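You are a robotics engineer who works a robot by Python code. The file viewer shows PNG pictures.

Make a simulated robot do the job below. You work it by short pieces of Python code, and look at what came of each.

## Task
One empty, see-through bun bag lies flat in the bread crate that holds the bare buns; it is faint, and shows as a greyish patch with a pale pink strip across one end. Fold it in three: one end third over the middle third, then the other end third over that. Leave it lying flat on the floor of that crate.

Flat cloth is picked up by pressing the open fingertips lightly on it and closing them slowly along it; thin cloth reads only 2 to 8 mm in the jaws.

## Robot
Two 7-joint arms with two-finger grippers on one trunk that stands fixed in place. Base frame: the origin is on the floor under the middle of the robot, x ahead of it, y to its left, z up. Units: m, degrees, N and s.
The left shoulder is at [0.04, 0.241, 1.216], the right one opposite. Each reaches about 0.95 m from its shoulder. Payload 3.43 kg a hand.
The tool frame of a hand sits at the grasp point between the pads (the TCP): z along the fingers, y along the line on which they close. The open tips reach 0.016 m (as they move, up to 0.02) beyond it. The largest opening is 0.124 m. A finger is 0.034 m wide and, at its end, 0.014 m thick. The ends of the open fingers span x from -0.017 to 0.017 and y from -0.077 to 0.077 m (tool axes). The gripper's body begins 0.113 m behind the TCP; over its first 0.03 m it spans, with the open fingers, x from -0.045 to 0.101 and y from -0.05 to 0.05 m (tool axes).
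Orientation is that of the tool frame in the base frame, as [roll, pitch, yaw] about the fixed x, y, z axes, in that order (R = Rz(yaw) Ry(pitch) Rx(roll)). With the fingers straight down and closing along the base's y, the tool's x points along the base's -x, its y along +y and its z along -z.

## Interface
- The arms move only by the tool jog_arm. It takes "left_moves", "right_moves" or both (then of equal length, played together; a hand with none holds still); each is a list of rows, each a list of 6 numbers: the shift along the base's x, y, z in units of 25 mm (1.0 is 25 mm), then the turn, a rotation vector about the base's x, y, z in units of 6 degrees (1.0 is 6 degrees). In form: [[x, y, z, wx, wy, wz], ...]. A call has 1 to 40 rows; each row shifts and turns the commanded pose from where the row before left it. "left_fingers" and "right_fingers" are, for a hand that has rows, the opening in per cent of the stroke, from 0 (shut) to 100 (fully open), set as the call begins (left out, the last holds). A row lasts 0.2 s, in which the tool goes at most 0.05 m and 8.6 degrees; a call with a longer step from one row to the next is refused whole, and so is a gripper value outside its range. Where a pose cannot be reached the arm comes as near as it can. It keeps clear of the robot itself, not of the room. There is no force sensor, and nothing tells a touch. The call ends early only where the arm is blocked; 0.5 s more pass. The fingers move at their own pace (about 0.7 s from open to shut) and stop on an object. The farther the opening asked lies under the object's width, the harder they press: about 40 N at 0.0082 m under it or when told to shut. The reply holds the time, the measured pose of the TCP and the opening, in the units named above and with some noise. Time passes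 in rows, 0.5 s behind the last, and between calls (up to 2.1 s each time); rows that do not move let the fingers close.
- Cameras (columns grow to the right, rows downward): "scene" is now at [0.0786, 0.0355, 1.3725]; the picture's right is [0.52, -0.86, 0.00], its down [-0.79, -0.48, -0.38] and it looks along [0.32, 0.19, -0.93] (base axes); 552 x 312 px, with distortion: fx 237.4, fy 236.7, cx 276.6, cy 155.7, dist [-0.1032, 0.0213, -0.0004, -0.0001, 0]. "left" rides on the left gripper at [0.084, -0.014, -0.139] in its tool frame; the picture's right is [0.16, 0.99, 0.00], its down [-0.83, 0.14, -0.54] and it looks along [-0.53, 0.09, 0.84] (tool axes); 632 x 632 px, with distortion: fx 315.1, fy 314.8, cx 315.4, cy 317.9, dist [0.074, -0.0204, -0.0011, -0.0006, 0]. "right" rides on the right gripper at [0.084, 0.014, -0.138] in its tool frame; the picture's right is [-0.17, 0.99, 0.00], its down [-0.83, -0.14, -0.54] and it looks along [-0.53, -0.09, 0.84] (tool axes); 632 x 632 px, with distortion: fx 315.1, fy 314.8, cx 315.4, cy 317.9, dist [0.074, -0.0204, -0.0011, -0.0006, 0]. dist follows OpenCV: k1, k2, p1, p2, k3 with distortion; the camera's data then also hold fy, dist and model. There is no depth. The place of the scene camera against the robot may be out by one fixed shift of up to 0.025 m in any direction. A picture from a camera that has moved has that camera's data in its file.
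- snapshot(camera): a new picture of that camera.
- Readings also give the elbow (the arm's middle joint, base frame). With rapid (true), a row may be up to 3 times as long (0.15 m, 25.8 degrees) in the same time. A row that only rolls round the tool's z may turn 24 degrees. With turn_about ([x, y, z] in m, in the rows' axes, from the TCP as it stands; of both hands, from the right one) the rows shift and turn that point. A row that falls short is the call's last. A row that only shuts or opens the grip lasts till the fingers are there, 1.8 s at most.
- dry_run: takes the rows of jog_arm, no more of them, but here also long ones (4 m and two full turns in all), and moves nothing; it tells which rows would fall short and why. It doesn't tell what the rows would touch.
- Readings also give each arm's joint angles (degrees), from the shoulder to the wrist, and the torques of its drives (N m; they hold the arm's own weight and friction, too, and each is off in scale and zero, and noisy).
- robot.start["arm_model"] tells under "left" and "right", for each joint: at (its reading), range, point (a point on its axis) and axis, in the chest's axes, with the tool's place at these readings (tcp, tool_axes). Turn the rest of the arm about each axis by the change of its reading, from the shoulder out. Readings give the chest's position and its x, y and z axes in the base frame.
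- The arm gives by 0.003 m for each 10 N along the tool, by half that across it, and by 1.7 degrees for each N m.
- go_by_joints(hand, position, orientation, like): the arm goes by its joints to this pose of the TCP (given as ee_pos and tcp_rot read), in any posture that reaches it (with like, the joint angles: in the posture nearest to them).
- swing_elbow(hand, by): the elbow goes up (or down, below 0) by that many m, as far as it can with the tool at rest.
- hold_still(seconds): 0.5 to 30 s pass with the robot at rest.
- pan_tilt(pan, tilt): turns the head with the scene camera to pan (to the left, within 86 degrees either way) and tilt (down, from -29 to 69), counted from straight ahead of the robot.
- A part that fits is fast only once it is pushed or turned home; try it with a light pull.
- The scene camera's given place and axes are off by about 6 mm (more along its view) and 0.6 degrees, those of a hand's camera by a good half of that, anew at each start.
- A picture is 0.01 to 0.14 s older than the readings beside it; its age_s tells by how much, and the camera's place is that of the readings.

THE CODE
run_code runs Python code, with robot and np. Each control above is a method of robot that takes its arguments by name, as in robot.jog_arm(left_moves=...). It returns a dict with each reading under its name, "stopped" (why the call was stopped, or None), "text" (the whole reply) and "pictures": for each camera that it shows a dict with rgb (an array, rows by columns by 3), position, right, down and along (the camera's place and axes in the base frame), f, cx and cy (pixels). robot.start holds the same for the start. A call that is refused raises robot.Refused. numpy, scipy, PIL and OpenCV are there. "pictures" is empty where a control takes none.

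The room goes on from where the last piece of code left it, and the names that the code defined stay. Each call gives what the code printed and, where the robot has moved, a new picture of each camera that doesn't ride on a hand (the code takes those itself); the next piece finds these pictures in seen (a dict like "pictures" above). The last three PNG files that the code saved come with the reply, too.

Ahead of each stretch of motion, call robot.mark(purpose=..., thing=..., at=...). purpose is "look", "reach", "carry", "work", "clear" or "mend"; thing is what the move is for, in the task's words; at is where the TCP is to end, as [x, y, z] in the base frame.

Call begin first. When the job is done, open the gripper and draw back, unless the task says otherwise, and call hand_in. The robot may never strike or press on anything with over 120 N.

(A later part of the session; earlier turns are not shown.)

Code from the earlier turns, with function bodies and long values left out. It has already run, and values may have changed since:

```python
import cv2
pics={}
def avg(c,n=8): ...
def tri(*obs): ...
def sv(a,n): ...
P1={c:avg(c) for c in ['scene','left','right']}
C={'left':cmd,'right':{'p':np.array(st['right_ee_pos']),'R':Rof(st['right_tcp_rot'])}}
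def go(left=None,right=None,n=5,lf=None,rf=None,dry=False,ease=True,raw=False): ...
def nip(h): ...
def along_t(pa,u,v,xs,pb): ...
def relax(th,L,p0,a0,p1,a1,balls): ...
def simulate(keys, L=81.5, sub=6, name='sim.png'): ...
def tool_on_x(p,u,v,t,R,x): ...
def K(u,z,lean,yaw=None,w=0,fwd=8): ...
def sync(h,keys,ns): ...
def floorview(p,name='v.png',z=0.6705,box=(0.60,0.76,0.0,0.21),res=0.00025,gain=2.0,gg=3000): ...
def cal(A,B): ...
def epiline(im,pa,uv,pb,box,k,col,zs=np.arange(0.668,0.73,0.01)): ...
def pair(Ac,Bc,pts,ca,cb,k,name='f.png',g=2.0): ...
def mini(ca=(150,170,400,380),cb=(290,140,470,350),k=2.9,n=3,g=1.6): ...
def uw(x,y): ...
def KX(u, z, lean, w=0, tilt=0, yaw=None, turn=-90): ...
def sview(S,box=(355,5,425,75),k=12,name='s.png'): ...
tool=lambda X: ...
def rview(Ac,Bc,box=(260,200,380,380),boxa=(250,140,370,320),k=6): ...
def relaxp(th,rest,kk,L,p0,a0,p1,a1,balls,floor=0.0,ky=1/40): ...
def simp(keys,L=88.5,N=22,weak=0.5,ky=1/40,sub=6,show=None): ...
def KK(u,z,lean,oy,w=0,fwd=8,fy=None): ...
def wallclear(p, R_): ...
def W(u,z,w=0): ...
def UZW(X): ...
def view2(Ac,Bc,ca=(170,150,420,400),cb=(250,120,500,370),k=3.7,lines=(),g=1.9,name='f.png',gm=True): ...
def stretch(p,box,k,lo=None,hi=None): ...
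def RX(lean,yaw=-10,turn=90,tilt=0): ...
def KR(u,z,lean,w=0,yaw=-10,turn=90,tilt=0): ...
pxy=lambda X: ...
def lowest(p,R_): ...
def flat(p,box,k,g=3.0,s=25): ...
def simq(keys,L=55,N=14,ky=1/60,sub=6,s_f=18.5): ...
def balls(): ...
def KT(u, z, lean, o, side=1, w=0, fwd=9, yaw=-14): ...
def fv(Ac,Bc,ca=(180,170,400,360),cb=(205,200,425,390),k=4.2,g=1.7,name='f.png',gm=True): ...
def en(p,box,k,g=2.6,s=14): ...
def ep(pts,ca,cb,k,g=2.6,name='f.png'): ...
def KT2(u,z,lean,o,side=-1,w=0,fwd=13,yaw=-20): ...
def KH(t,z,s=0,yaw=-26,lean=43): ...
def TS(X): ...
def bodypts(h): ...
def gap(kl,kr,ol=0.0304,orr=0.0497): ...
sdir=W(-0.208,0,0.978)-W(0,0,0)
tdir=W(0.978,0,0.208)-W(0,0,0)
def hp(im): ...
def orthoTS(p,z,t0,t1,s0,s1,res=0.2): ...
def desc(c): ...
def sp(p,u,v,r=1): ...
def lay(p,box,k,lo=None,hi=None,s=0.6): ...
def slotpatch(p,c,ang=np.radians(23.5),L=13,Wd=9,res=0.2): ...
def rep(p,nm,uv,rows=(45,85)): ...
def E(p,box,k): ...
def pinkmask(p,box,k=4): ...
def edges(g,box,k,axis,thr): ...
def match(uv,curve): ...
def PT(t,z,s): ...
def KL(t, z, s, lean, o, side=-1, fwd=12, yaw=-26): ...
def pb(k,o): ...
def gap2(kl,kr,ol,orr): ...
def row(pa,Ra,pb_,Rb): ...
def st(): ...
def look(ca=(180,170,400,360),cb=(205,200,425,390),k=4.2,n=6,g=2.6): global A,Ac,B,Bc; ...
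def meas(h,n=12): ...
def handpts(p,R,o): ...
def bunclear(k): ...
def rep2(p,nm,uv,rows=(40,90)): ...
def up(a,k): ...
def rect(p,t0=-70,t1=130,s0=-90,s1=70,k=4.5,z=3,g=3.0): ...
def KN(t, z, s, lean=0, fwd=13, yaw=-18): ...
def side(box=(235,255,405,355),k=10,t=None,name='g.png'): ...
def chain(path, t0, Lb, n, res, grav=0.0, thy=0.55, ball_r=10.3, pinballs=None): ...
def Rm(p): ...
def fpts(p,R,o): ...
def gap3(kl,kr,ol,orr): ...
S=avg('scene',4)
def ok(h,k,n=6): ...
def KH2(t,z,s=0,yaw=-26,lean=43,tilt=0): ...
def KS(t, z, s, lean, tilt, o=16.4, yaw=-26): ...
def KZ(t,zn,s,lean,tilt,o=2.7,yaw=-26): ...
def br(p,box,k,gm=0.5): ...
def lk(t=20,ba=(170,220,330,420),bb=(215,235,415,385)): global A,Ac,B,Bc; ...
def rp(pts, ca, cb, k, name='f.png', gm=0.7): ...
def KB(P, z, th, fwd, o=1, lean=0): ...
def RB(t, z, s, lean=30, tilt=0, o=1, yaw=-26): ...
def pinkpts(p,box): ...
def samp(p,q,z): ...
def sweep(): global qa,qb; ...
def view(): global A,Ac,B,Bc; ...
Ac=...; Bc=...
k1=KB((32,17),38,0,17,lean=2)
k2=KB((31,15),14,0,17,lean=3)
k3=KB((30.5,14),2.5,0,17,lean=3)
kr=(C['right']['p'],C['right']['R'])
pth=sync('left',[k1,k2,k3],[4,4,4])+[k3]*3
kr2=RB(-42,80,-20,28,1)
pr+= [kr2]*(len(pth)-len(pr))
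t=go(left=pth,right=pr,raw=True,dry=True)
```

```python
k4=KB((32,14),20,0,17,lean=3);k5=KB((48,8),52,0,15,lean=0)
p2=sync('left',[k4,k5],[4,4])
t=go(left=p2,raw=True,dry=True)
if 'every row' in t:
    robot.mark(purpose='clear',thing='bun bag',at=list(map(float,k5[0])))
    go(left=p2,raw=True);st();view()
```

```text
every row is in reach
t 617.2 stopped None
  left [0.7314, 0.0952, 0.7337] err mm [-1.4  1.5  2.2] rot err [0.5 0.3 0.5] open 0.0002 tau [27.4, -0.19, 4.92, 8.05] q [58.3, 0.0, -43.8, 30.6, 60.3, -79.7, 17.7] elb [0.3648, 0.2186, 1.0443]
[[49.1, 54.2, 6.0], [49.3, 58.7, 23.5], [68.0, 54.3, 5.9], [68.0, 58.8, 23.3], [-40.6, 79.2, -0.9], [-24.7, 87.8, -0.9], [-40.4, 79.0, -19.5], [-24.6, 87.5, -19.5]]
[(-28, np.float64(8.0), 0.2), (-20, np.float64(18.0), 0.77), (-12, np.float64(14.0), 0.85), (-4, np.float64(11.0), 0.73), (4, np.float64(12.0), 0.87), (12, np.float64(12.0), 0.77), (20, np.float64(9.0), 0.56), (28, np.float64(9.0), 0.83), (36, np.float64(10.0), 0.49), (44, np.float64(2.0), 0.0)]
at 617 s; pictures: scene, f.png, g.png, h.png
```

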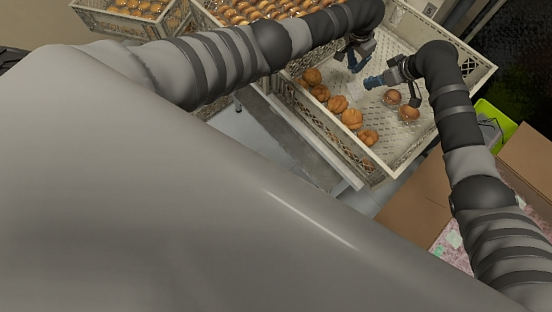

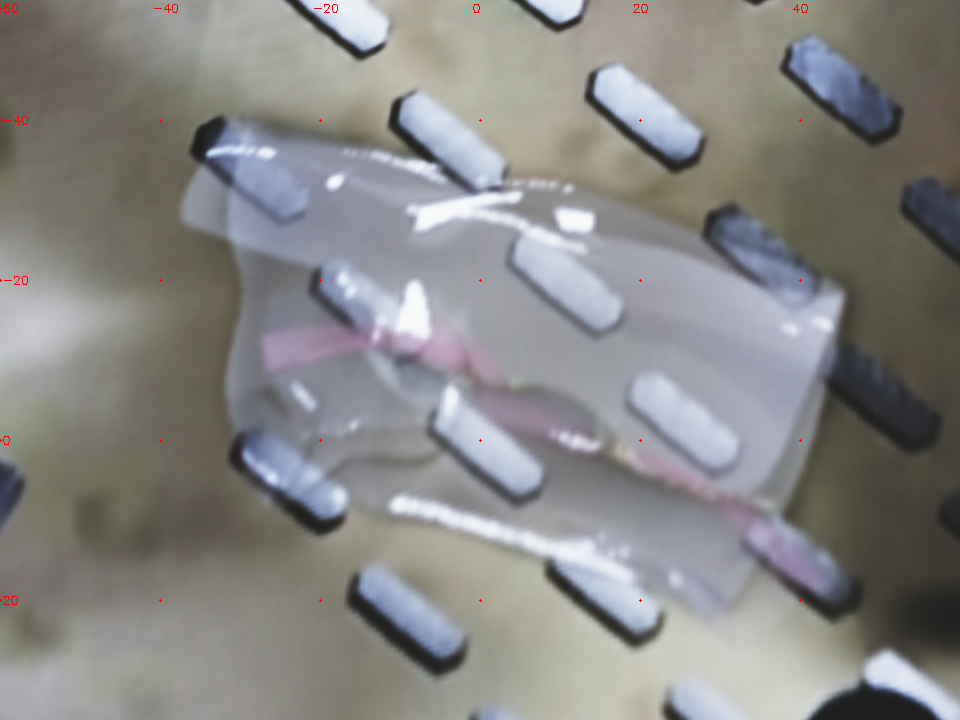

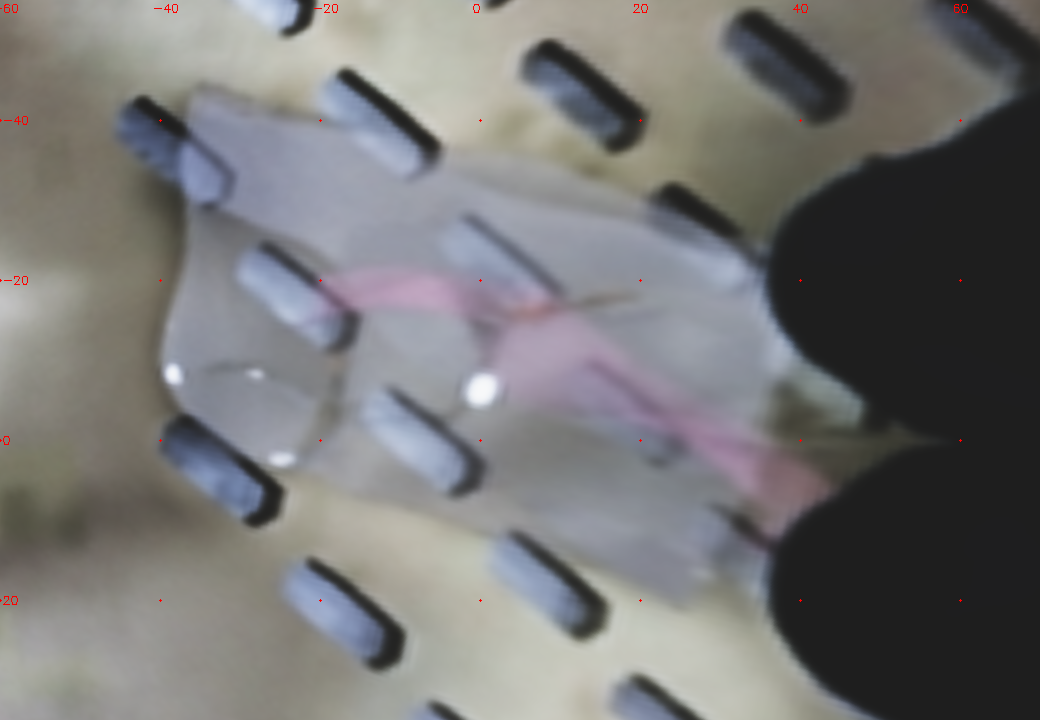

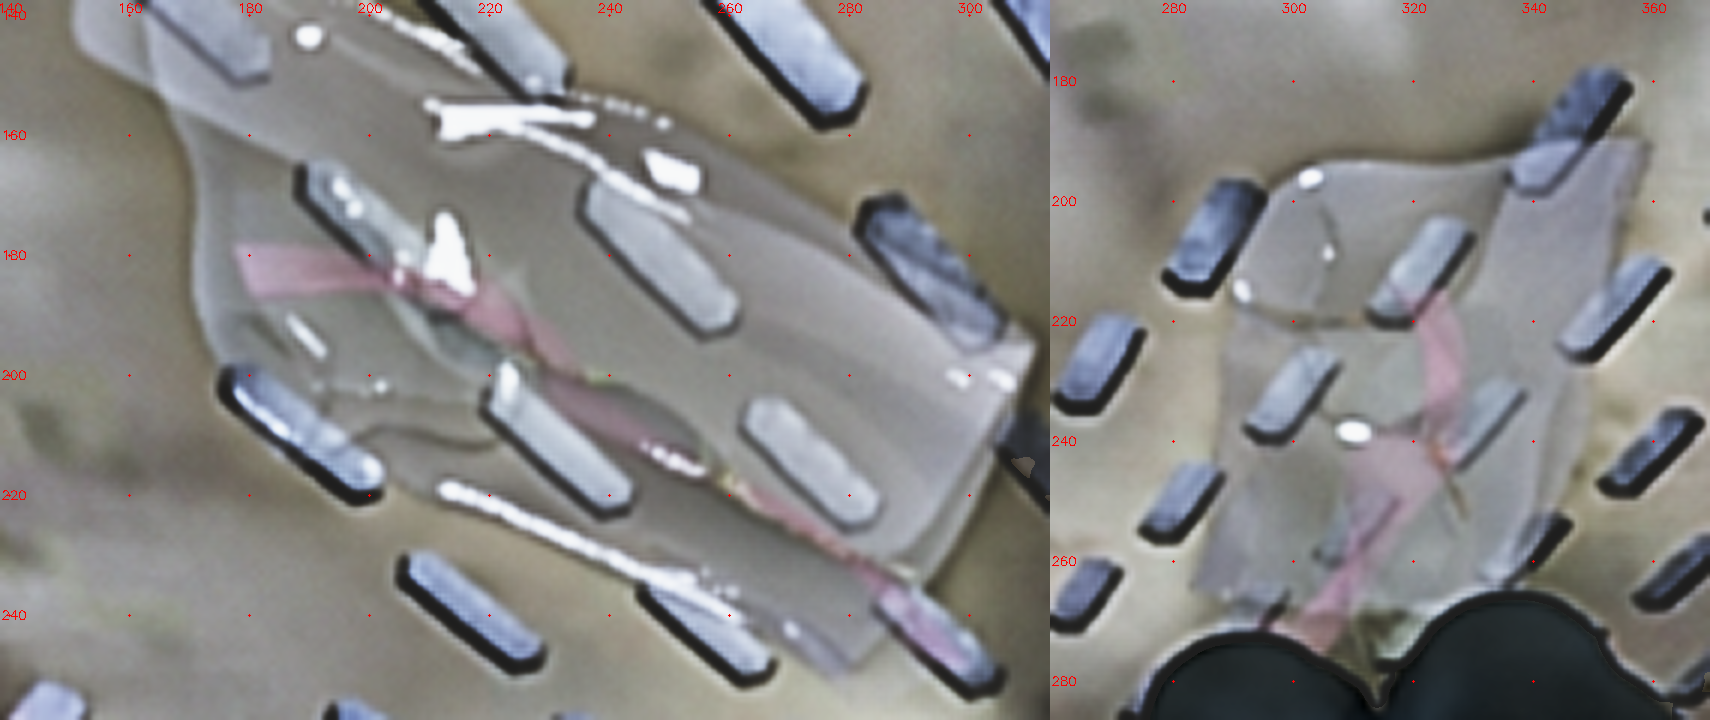

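```python
sv(en(Ac,(140,130,320,250),8,4),'f.png');sv(en(Bc,(275,180,365,290),10,4),'g.png')
```

```text
at 617 s; pictures: f.png, g.png
```

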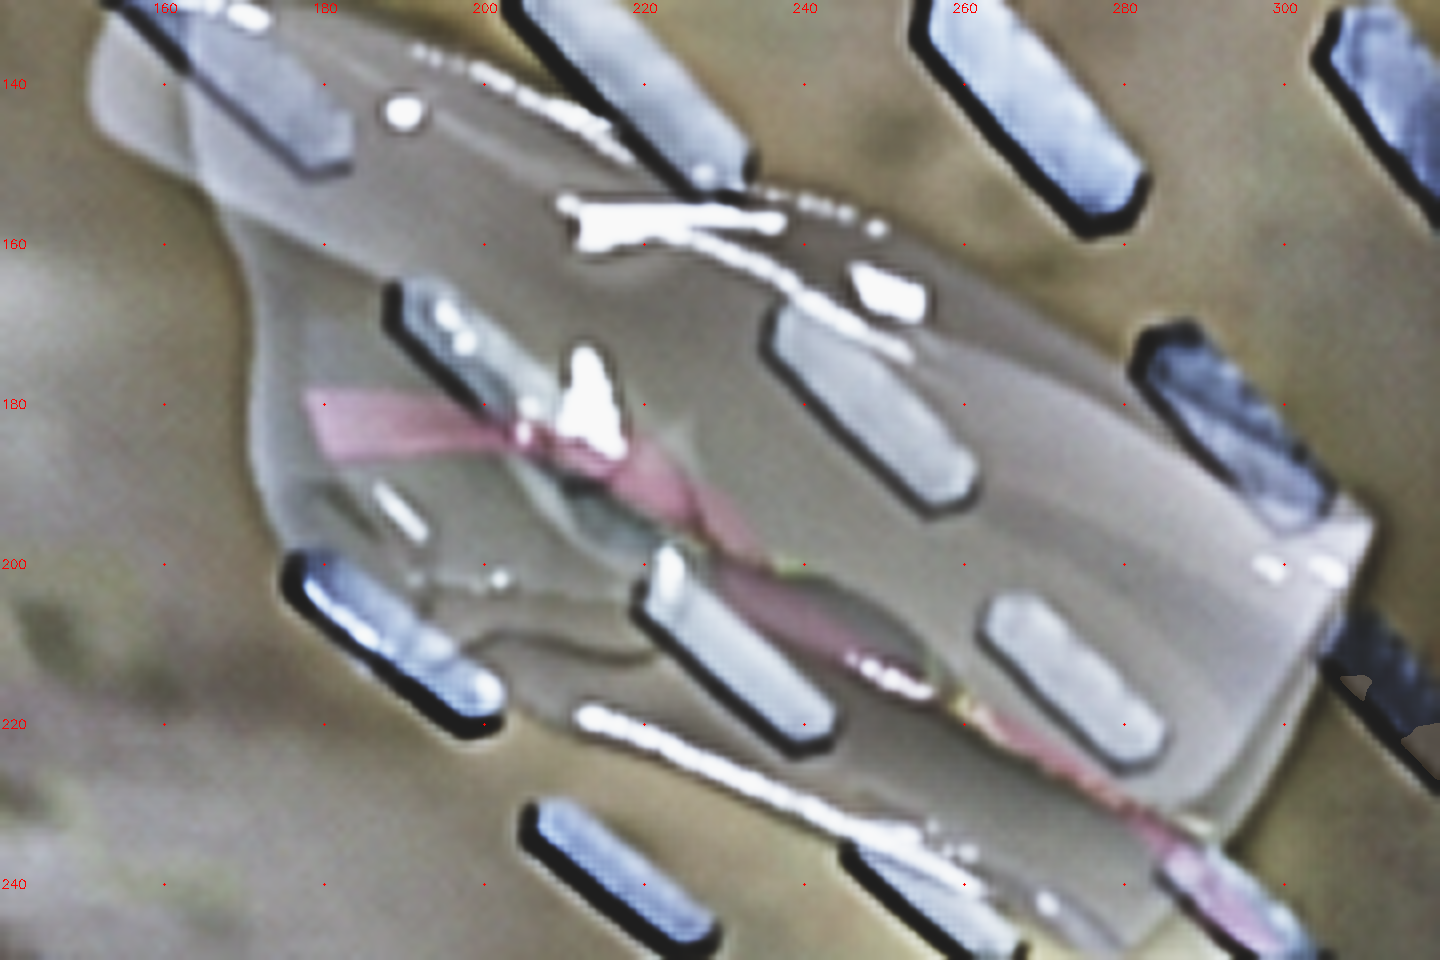

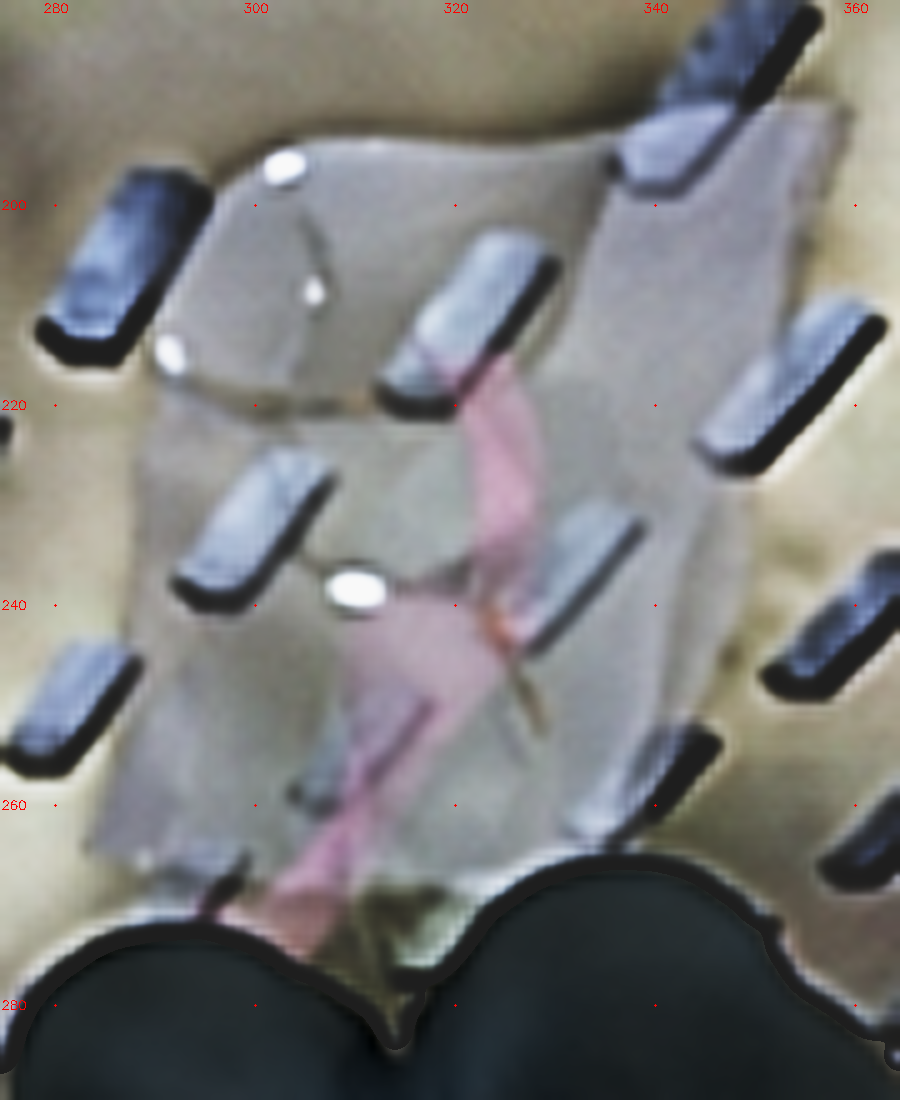

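```python
for a,b in (((177.3,178.3),(323.5,213)),((180.5,187.3),(316.5,213.5)),((152,145),(336,192)),((310,195),(333,265)),((279,248),(283.5,264))):
    X,e=tri((Ac,*a),(Bc,*b));print(a,b,TS(X),e)
rp([(314,284),(305,275),(296,270),(329,253),(323.5,213),(316.5,213.5)],(160,150,340,290),(275,180,365,290),6,name='f.png')
sv(en(Ac,(230,190,340,290),10,4),'g.png')
```

```text
(177.3, 178.3) (323.5, 213) [-25.7   9.4 -17.9] [array([-1.5, -4.2]), array([-2.4,  1.9])]
(180.5, 187.3) (316.5, 213.5) [-25.3   8.4 -13. ] [array([-1.5, -4.5]), array([-2.6,  2.1])]
(152, 145) (336, 192) [-37.1   4.5 -28.8] [array([-0.9, -2.1]), array([-1.2,  0.8])]
(310, 195) (333, 265) [ 44.3  -1.6 -17.8] [array([-0.5, -3.8]), array([-1.7,  1.5])]
(279, 248) (283.5, 264) [29.7  0.4 22.2] [array([-0.2, -1. ]), array([-0.5,  0.5])]
at 617 s; pictures: f.png, g.png
```

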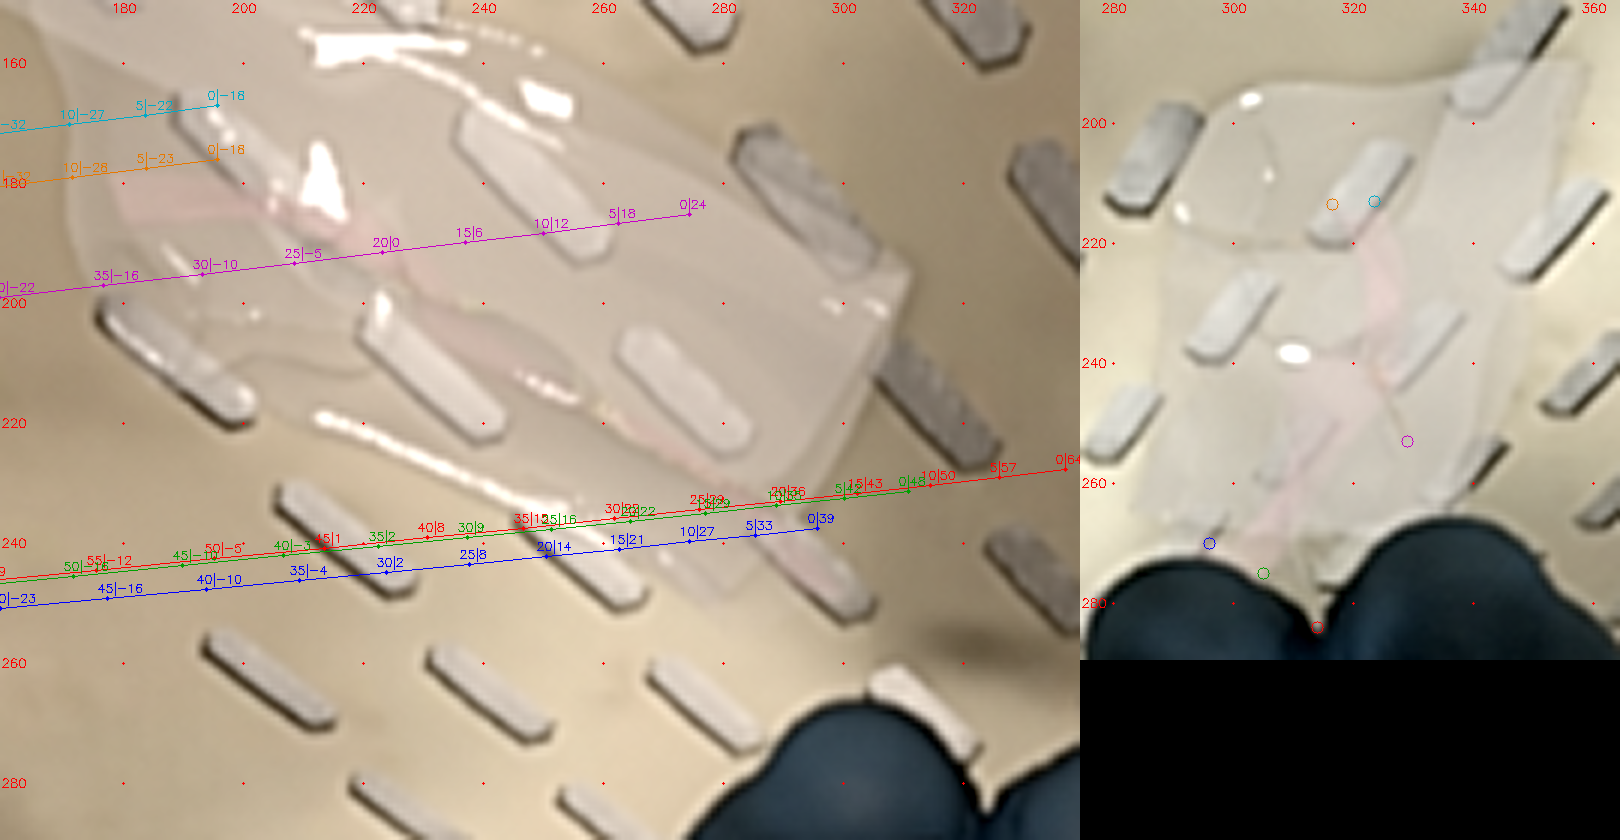

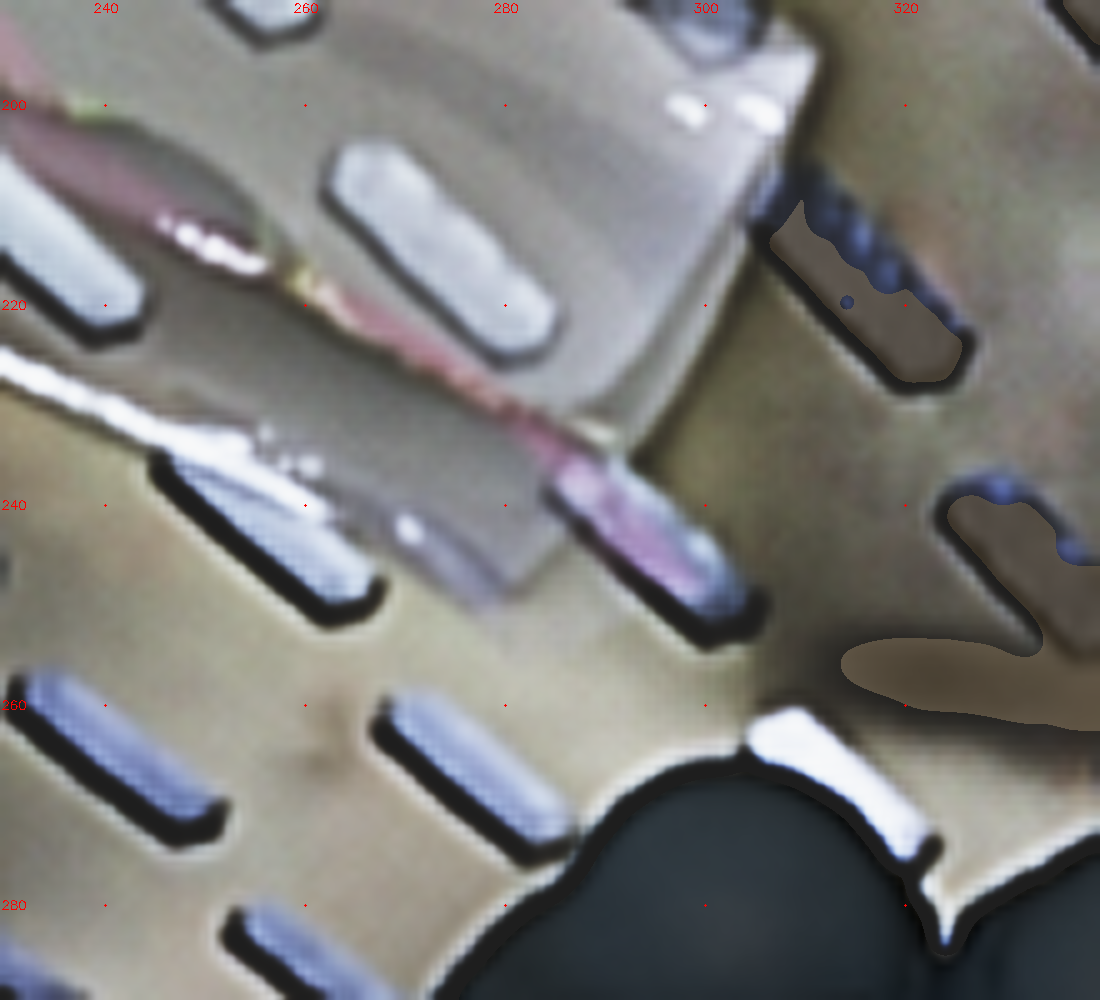

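```python
import glob
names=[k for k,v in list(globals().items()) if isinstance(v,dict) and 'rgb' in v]
print(names)
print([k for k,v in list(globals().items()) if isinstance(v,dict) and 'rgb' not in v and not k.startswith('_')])
print(glob.glob('*.png'),glob.glob('*.np*'),glob.glob('*.pkl'))
```

```text
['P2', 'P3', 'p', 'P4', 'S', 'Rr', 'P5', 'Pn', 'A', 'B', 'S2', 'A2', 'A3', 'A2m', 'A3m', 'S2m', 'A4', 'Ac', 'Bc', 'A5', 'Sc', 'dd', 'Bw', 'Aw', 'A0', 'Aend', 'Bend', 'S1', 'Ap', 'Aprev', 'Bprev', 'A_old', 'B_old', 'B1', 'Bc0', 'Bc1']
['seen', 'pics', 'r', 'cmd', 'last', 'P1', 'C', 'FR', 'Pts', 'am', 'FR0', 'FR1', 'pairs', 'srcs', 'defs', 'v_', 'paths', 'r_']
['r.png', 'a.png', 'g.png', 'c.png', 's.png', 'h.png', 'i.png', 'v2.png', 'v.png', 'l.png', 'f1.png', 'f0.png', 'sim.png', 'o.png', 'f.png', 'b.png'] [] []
at 617 s; pictures: none, as the robot has not moved
```

```python
ims=[]
for n in ('P2','P3','P4','P5','Pn','A0','A2','A3','A4','A5','Aw','Ap'):
    p_=globals()[n];print(n,p_['rgb'].shape,np.round(p_['position'],3))
    if p_['rgb'].shape[0]==632:
        im=rect(p_,-90,110,-80,80,2.2,2,g=3);cv2.putText(im,n,(200,40),0,0.8,(0,0,255),2);ims.append(im)
while len(ims)%4: ims.append(ims[0]*0)
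sv(np.vstack([np.hstack(ims[i:i+4]) for i in range(0,len(ims),4)]),'f.png')
print(type(P1),list(P1)[:5],list(pics)[:5])
```

```text
P2 (632, 632, 3) [0.568 0.105 0.817]
P3 (632, 632, 3) [0.568 0.102 0.807]
P4 (632, 632, 3) [0.568 0.1   0.804]
P5 (632, 632, 3) [0.568 0.094 0.838]
Pn (632, 632, 3) [0.568 0.094 0.838]
A0 (632, 632, 3) [0.591 0.139 0.849]
A2 (632, 632, 3) [0.567 0.217 0.982]
A3 (632, 632, 3) [0.566 0.152 0.951]
A4 (632, 632, 3) [0.568 0.186 0.935]
A5 (632, 632, 3) [0.568 0.227 0.967]
Aw (632, 632, 3) [0.564 0.044 0.82 ]
Ap (632, 632, 3) [0.608 0.134 0.808]
<class 'dict'> ['scene', 'left', 'right'] ['scene', 'left', 'right']
at 617 s; pictures: f.png
```

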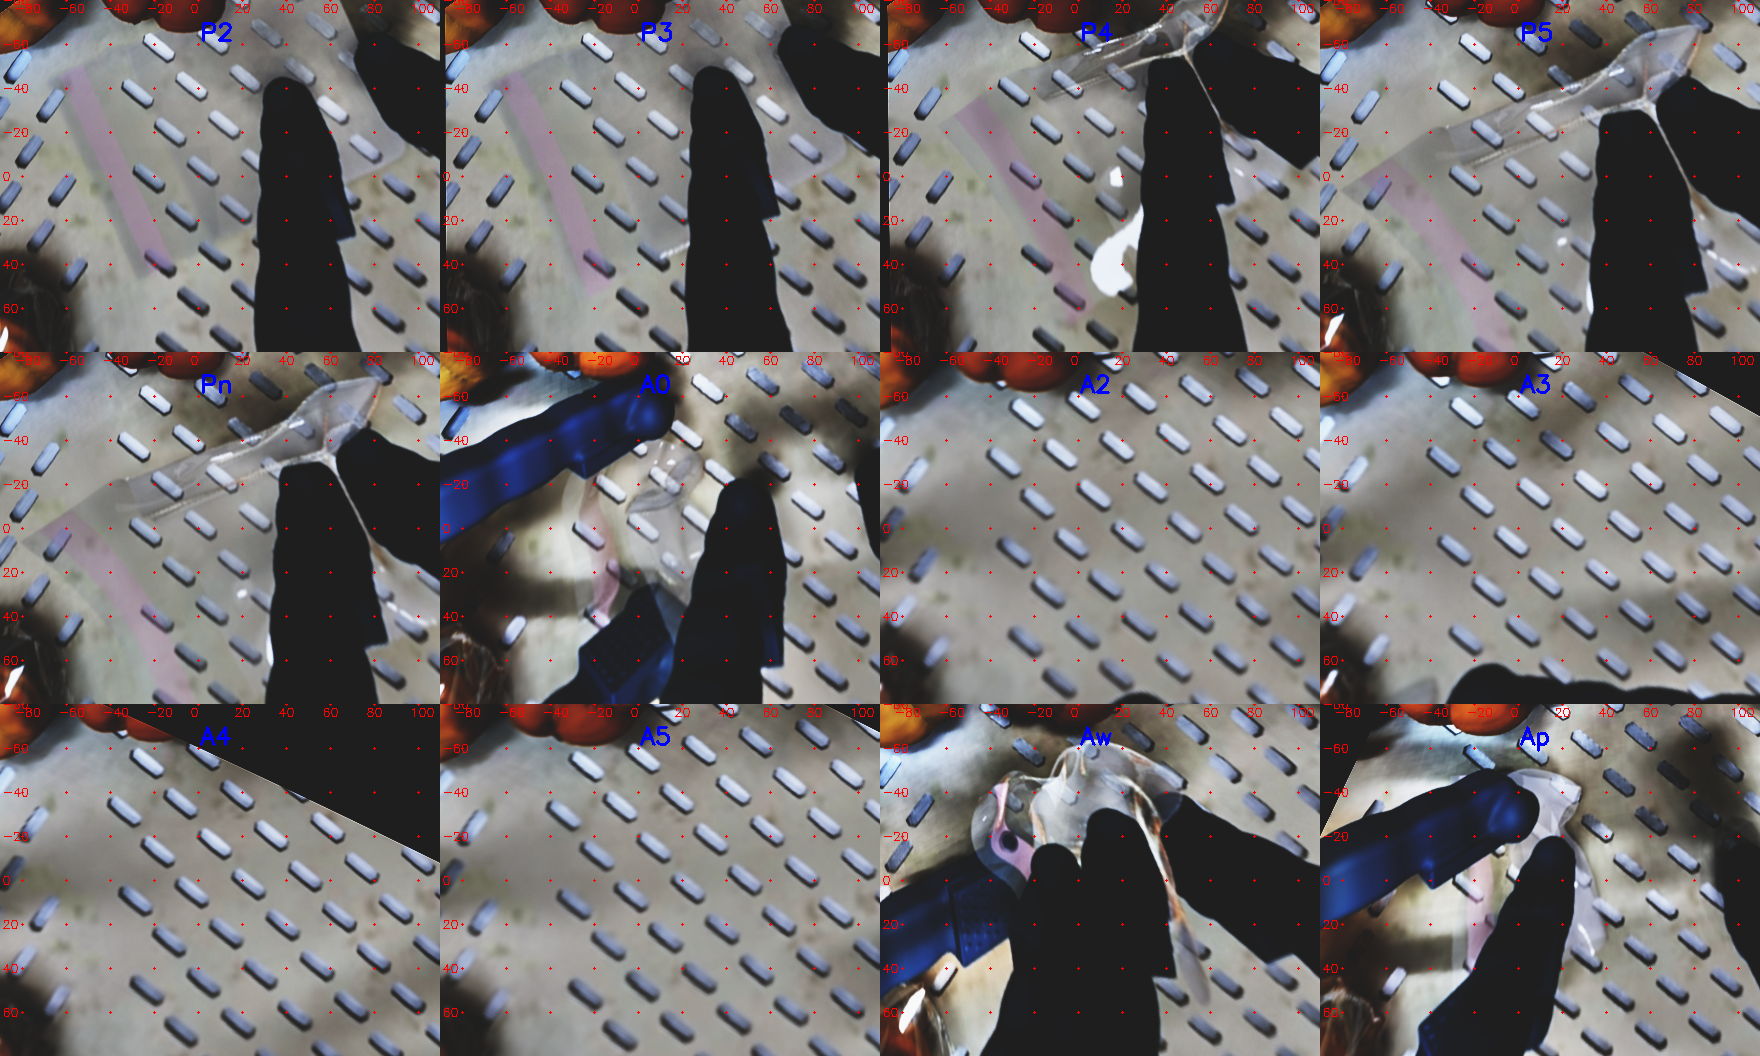

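```python
def rawrect(p,t0,t1,s0,s1,k,z):
    T,S_=np.meshgrid(np.arange(t0,t1,1/k),np.arange(s0,s1,1/k))
    X=PT(0,z,0)[None,None]+T[...,None]*tdir+S_[...,None]*sdir-np.array(p['position'])
    x=X@np.array(p['right']);y=X@np.array(p['down']);w=X@np.array(p['along']);x/=w;y/=w
    k1,k2,p1,p2=0.074,-0.0204,-0.0011,-0.0006;r2=x*x+y*y;f=1+k1*r2+k2*r2*r2
    xd=x*f+2*p1*x*y+p2*(r2+2*x*x);yd=y*f+p1*(r2+2*y*y)+2*p2*x*y
    return cv2.remap(p['rgb'].astype(np.float32),(xd*315.1+p['cx']).astype(np.float32),(yd*314.8+p['cy']).astype(np.float32),cv2.INTER_CUBIC)
print(TS(Ac['position']),TS(Bc['position']))
a=rect(Ac,-60,60,-60,40,7,0,g=2);b=rect(Bc,-60,60,-60,40,7,0,g=2)
sv(np.hstack([a,b]),'f.png')
sv(np.dstack([a.mean(2),b.mean(2),b.mean(2)]).astype(np.uint8),'g.png')
```

```text
[  42.8  176.9 -103.4] [-177.9  172.8  -28.1]
at 617 s; pictures: f.png, g.png
```

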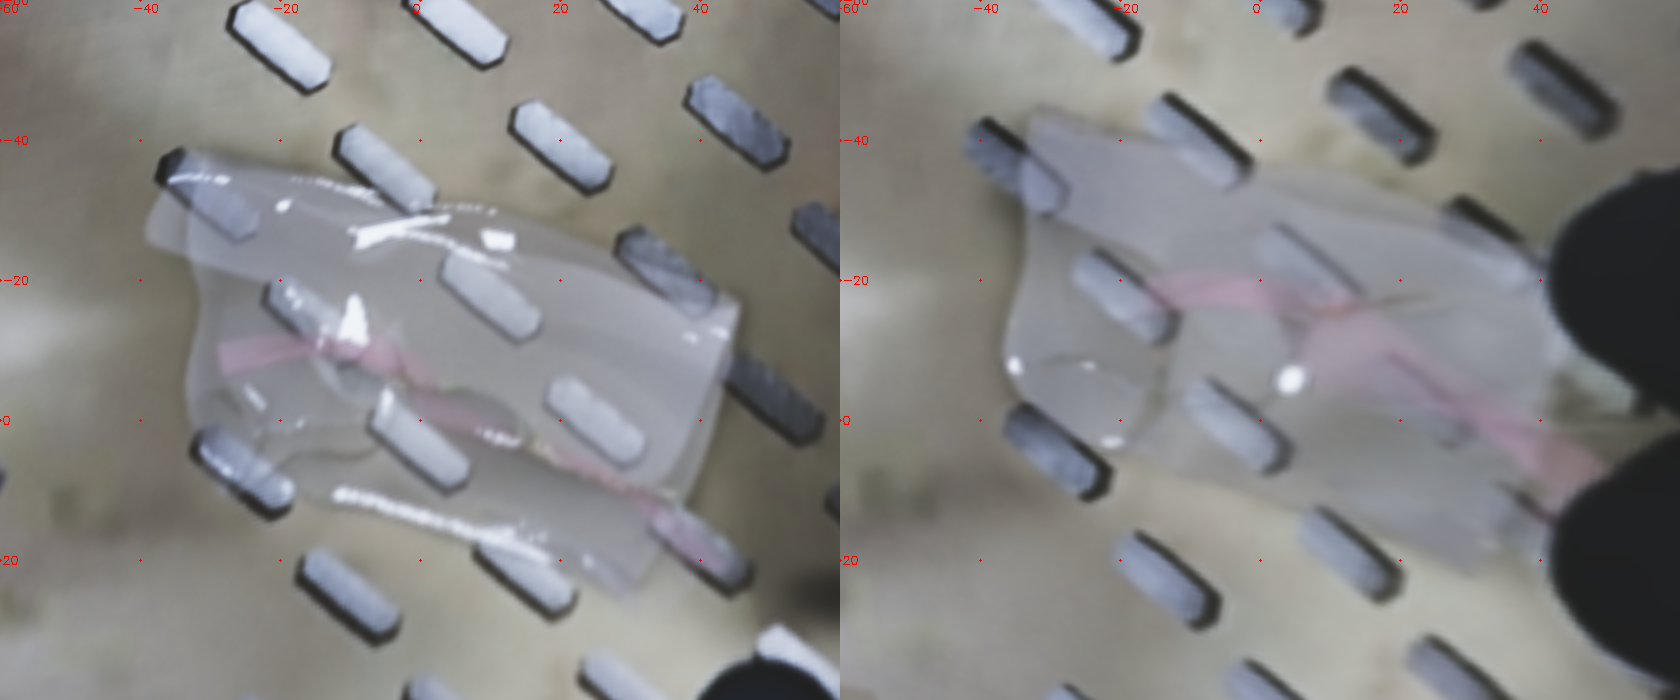

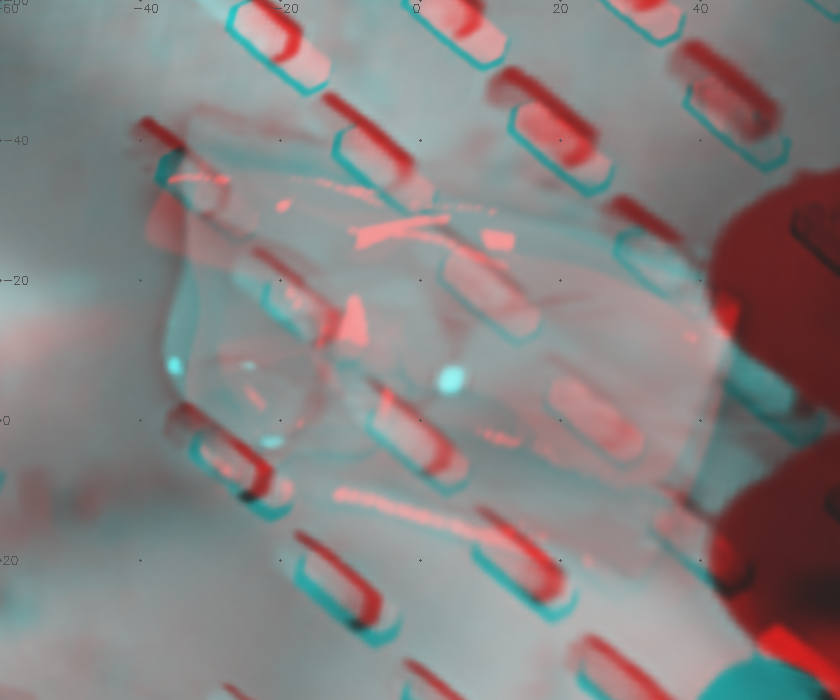

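```python
kl1=KB((46,6),120,0,15,lean=0);kl2=KB((56,-14),225,0,15,lean=0)
kr1=RB(-62,135,-20,26,1);kr2=RB(-110,225,-34,22,1)
pl=sync('left',[kl1,kl2],[4,6]);pr=sync('right',[kr1,kr2],[4,6])
for a,b in zip(pl,pr):
    Pl=np.array([TS(x) for x in fpts(*a,0.087)[::7]]);Pr=np.array([TS(x) for x in fpts(*b,0.087)[::7]])
    low=Pl[Pl[:,1]<165]
    print(gap3(a,b,87,87),wallclear(*a),bunclear(b),'left max t below rim',low[:,0].max() if len(low) else None,'right min z',Pr[:,1].min())
go(left=pl,right=pr,raw=True,dry=True)
```

```text
(20.4, 54.3) (32, 261) [144, 127] left max t below rim 119.7 right min z 84.9
(23.6, 57.3) (39, 264) [159, 141] left max t below rim 119.2 right min z 98.6
(27.7, 60.9) (51, 268) [174, 155] left max t below rim 118.8 right min z 112.5
(32.4, 65.0) (66, 273) [189, 170] left max t below rim 118.3 right min z 126.7
(38.3, 69.2) (81, 277) [206, 186] left max t below rim 118.3 right min z 141.2
(45.9, 74.1) (97, 284) [222, 203] left max t below rim 118.2 right min z 155.9
(54.9, 80.7) (113, 291) [240, 220] left max t below rim None right min z 170.9
(65.3, 88.8) (130, 301) [257, 237] left max t below rim None right min z 186.0
(76.8, 98.0) (147, 311) [275, 256] left max t below rim None right min z 201.5
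(89.2, 108.3) (164, 322) [294, 274] left max t below rim None right min z 217.2
every row is in reach
at 617 s; pictures: scene
```

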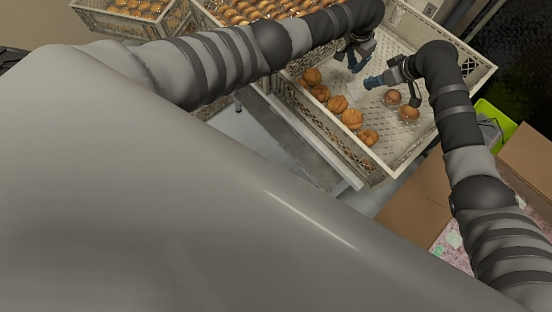

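```python
robot.mark(purpose='clear',thing='bun bag',at=list(map(float,kl2[0])))
go(left=pl,right=pr,raw=True,lf=70,rf=70);st()
A=avg('left',16);B=avg('right',16);Ac,Bc=cal(A,B)
sv(np.hstack([rect(Ac,-70,70,-70,50,6,0,g=3),rect(Bc,-70,70,-70,50,6,0,g=3)]),'f.png')
sv(np.hstack([A['rgb'],B['rgb']]).astype(np.uint8),'g.png')
S_end=avg('scene',8);S_0=robot.start['pictures']['scene']
print(np.round(S_end['along'],3),np.round(S_0['along'],3),np.round(P1['scene']['along'],3),np.round(S['along'],3))
```

```text
t 619.9 stopped None
  left [0.7153, 0.1127, 0.9071] err mm [-1.3  2.2  2.6] rot err [0.3 0.1 0.6] open 0.0861 tau [28.24, 0.31, 6.84, 7.4] q [60.3, 9.5, -38.7, 62.5, 77.4, -116.2, 43.0] elb [0.37, 0.2828, 1.0549]
  right [0.6263, -0.0358, 0.9068] err mm [-0.3 -0.1  1.4] rot err [ 0.4 -0.3 -0.2] open 0.087 tau [23.06, -0.92, 7.09, 5.5] q [53.2, 15.8, -44.2, 84.4, 90.4, -112.4, 18.9] elb [0.3384, -0.3192, 1.0186]
[[14.9, 227.3, -15.6], [15.0, 231.9, 1.8], [119.5, 227.9, -16.7], [119.7, 232.5, 0.7], [-110.7, 227.5, 28.4], [-94.0, 234.4, 28.4], [-109.6, 225.6, -77.3], [-92.9, 232.5, -77.2]]
[ 0.321  0.194 -0.927] [ 0.321  0.194 -0.927] [ 0.321  0.194 -0.927] [ 0.321  0.194 -0.927]
at 620 s; pictures: scene, f.png, g.png
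```

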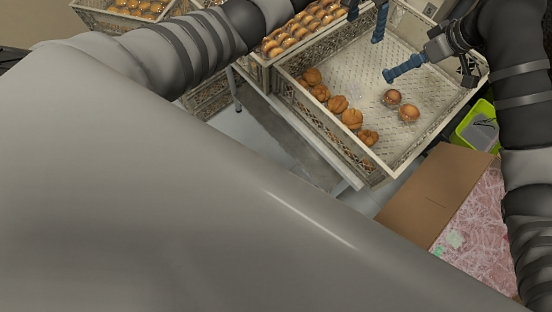

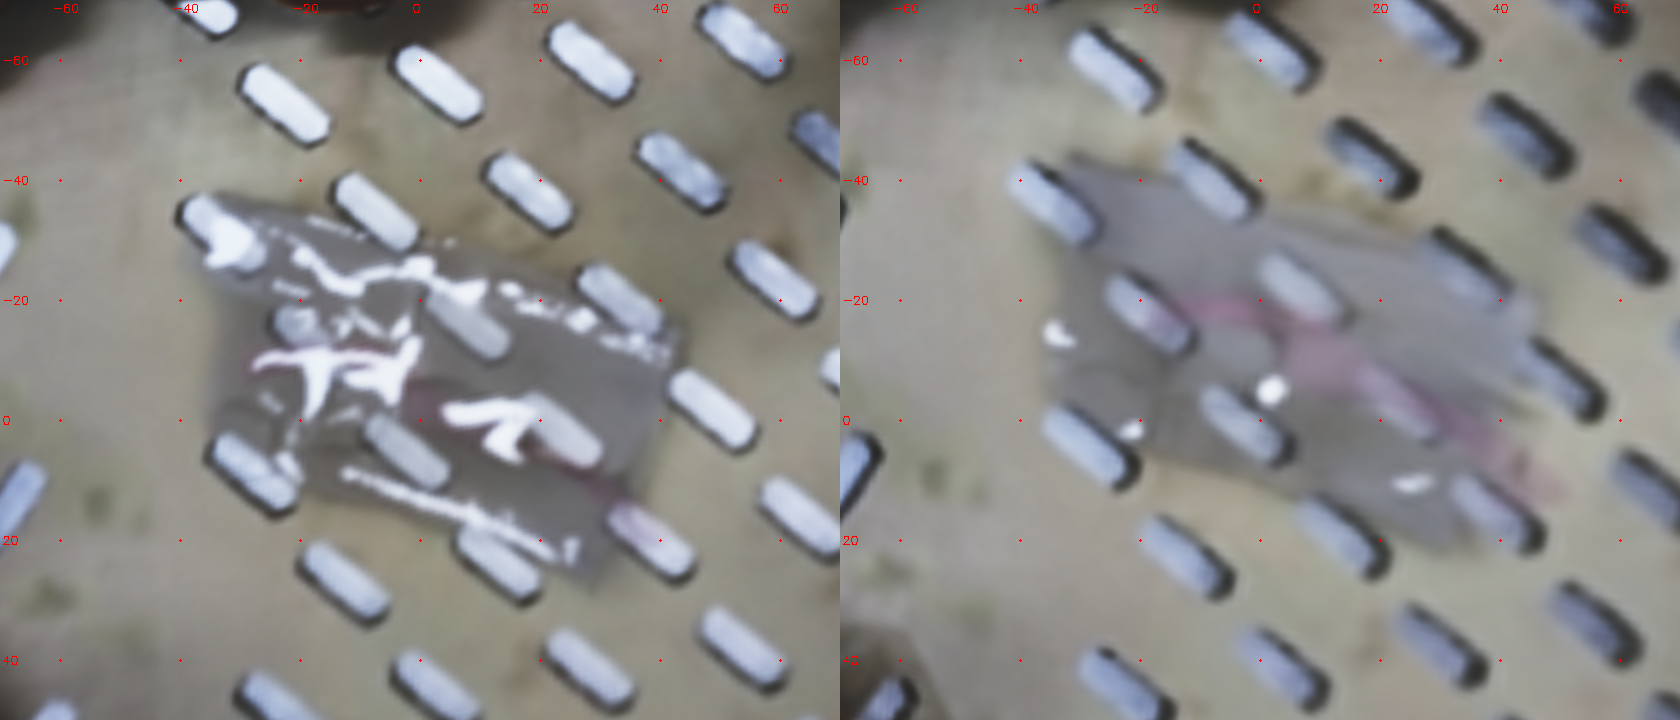

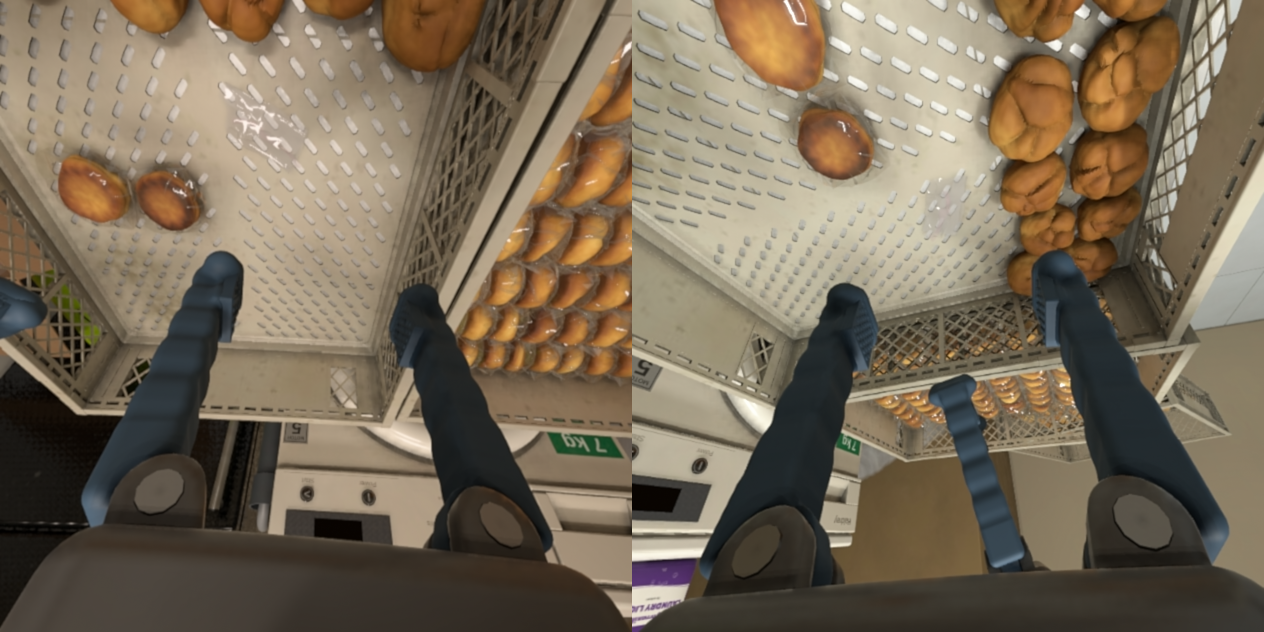

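```python
f_=lambda p:cv2.resize(np.clip(p['rgb'][0:200,250:510],0,255).astype(np.uint8),None,fx=3.4,fy=3.4,interpolation=cv2.INTER_CUBIC)
sv(np.hstack([f_(S_0),f_(S_end)]),'f.png')
```

```text
at 620 s; pictures: f.png
```

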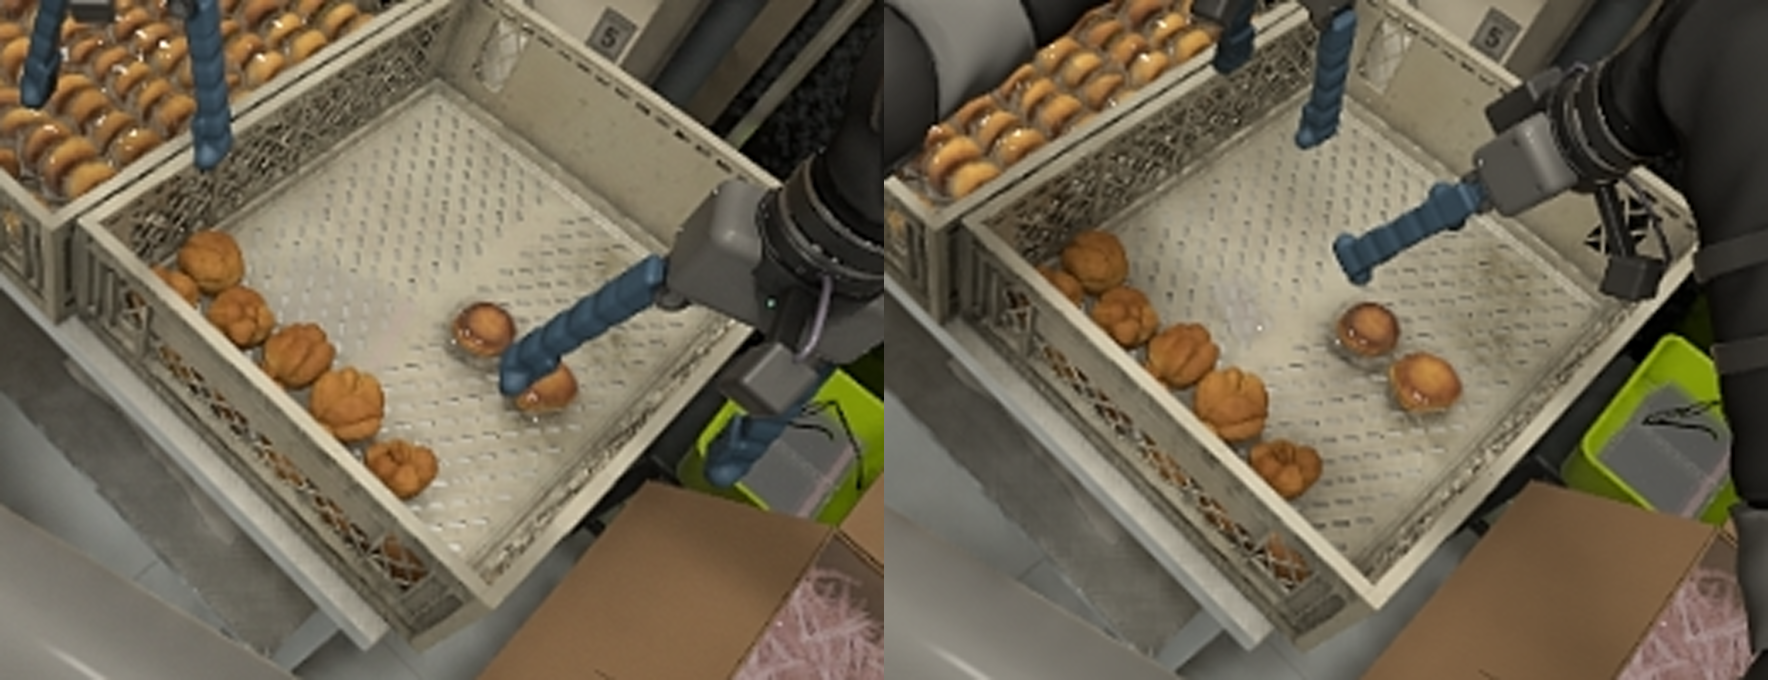

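Request:
hand_in()

```text
Handed in.
```

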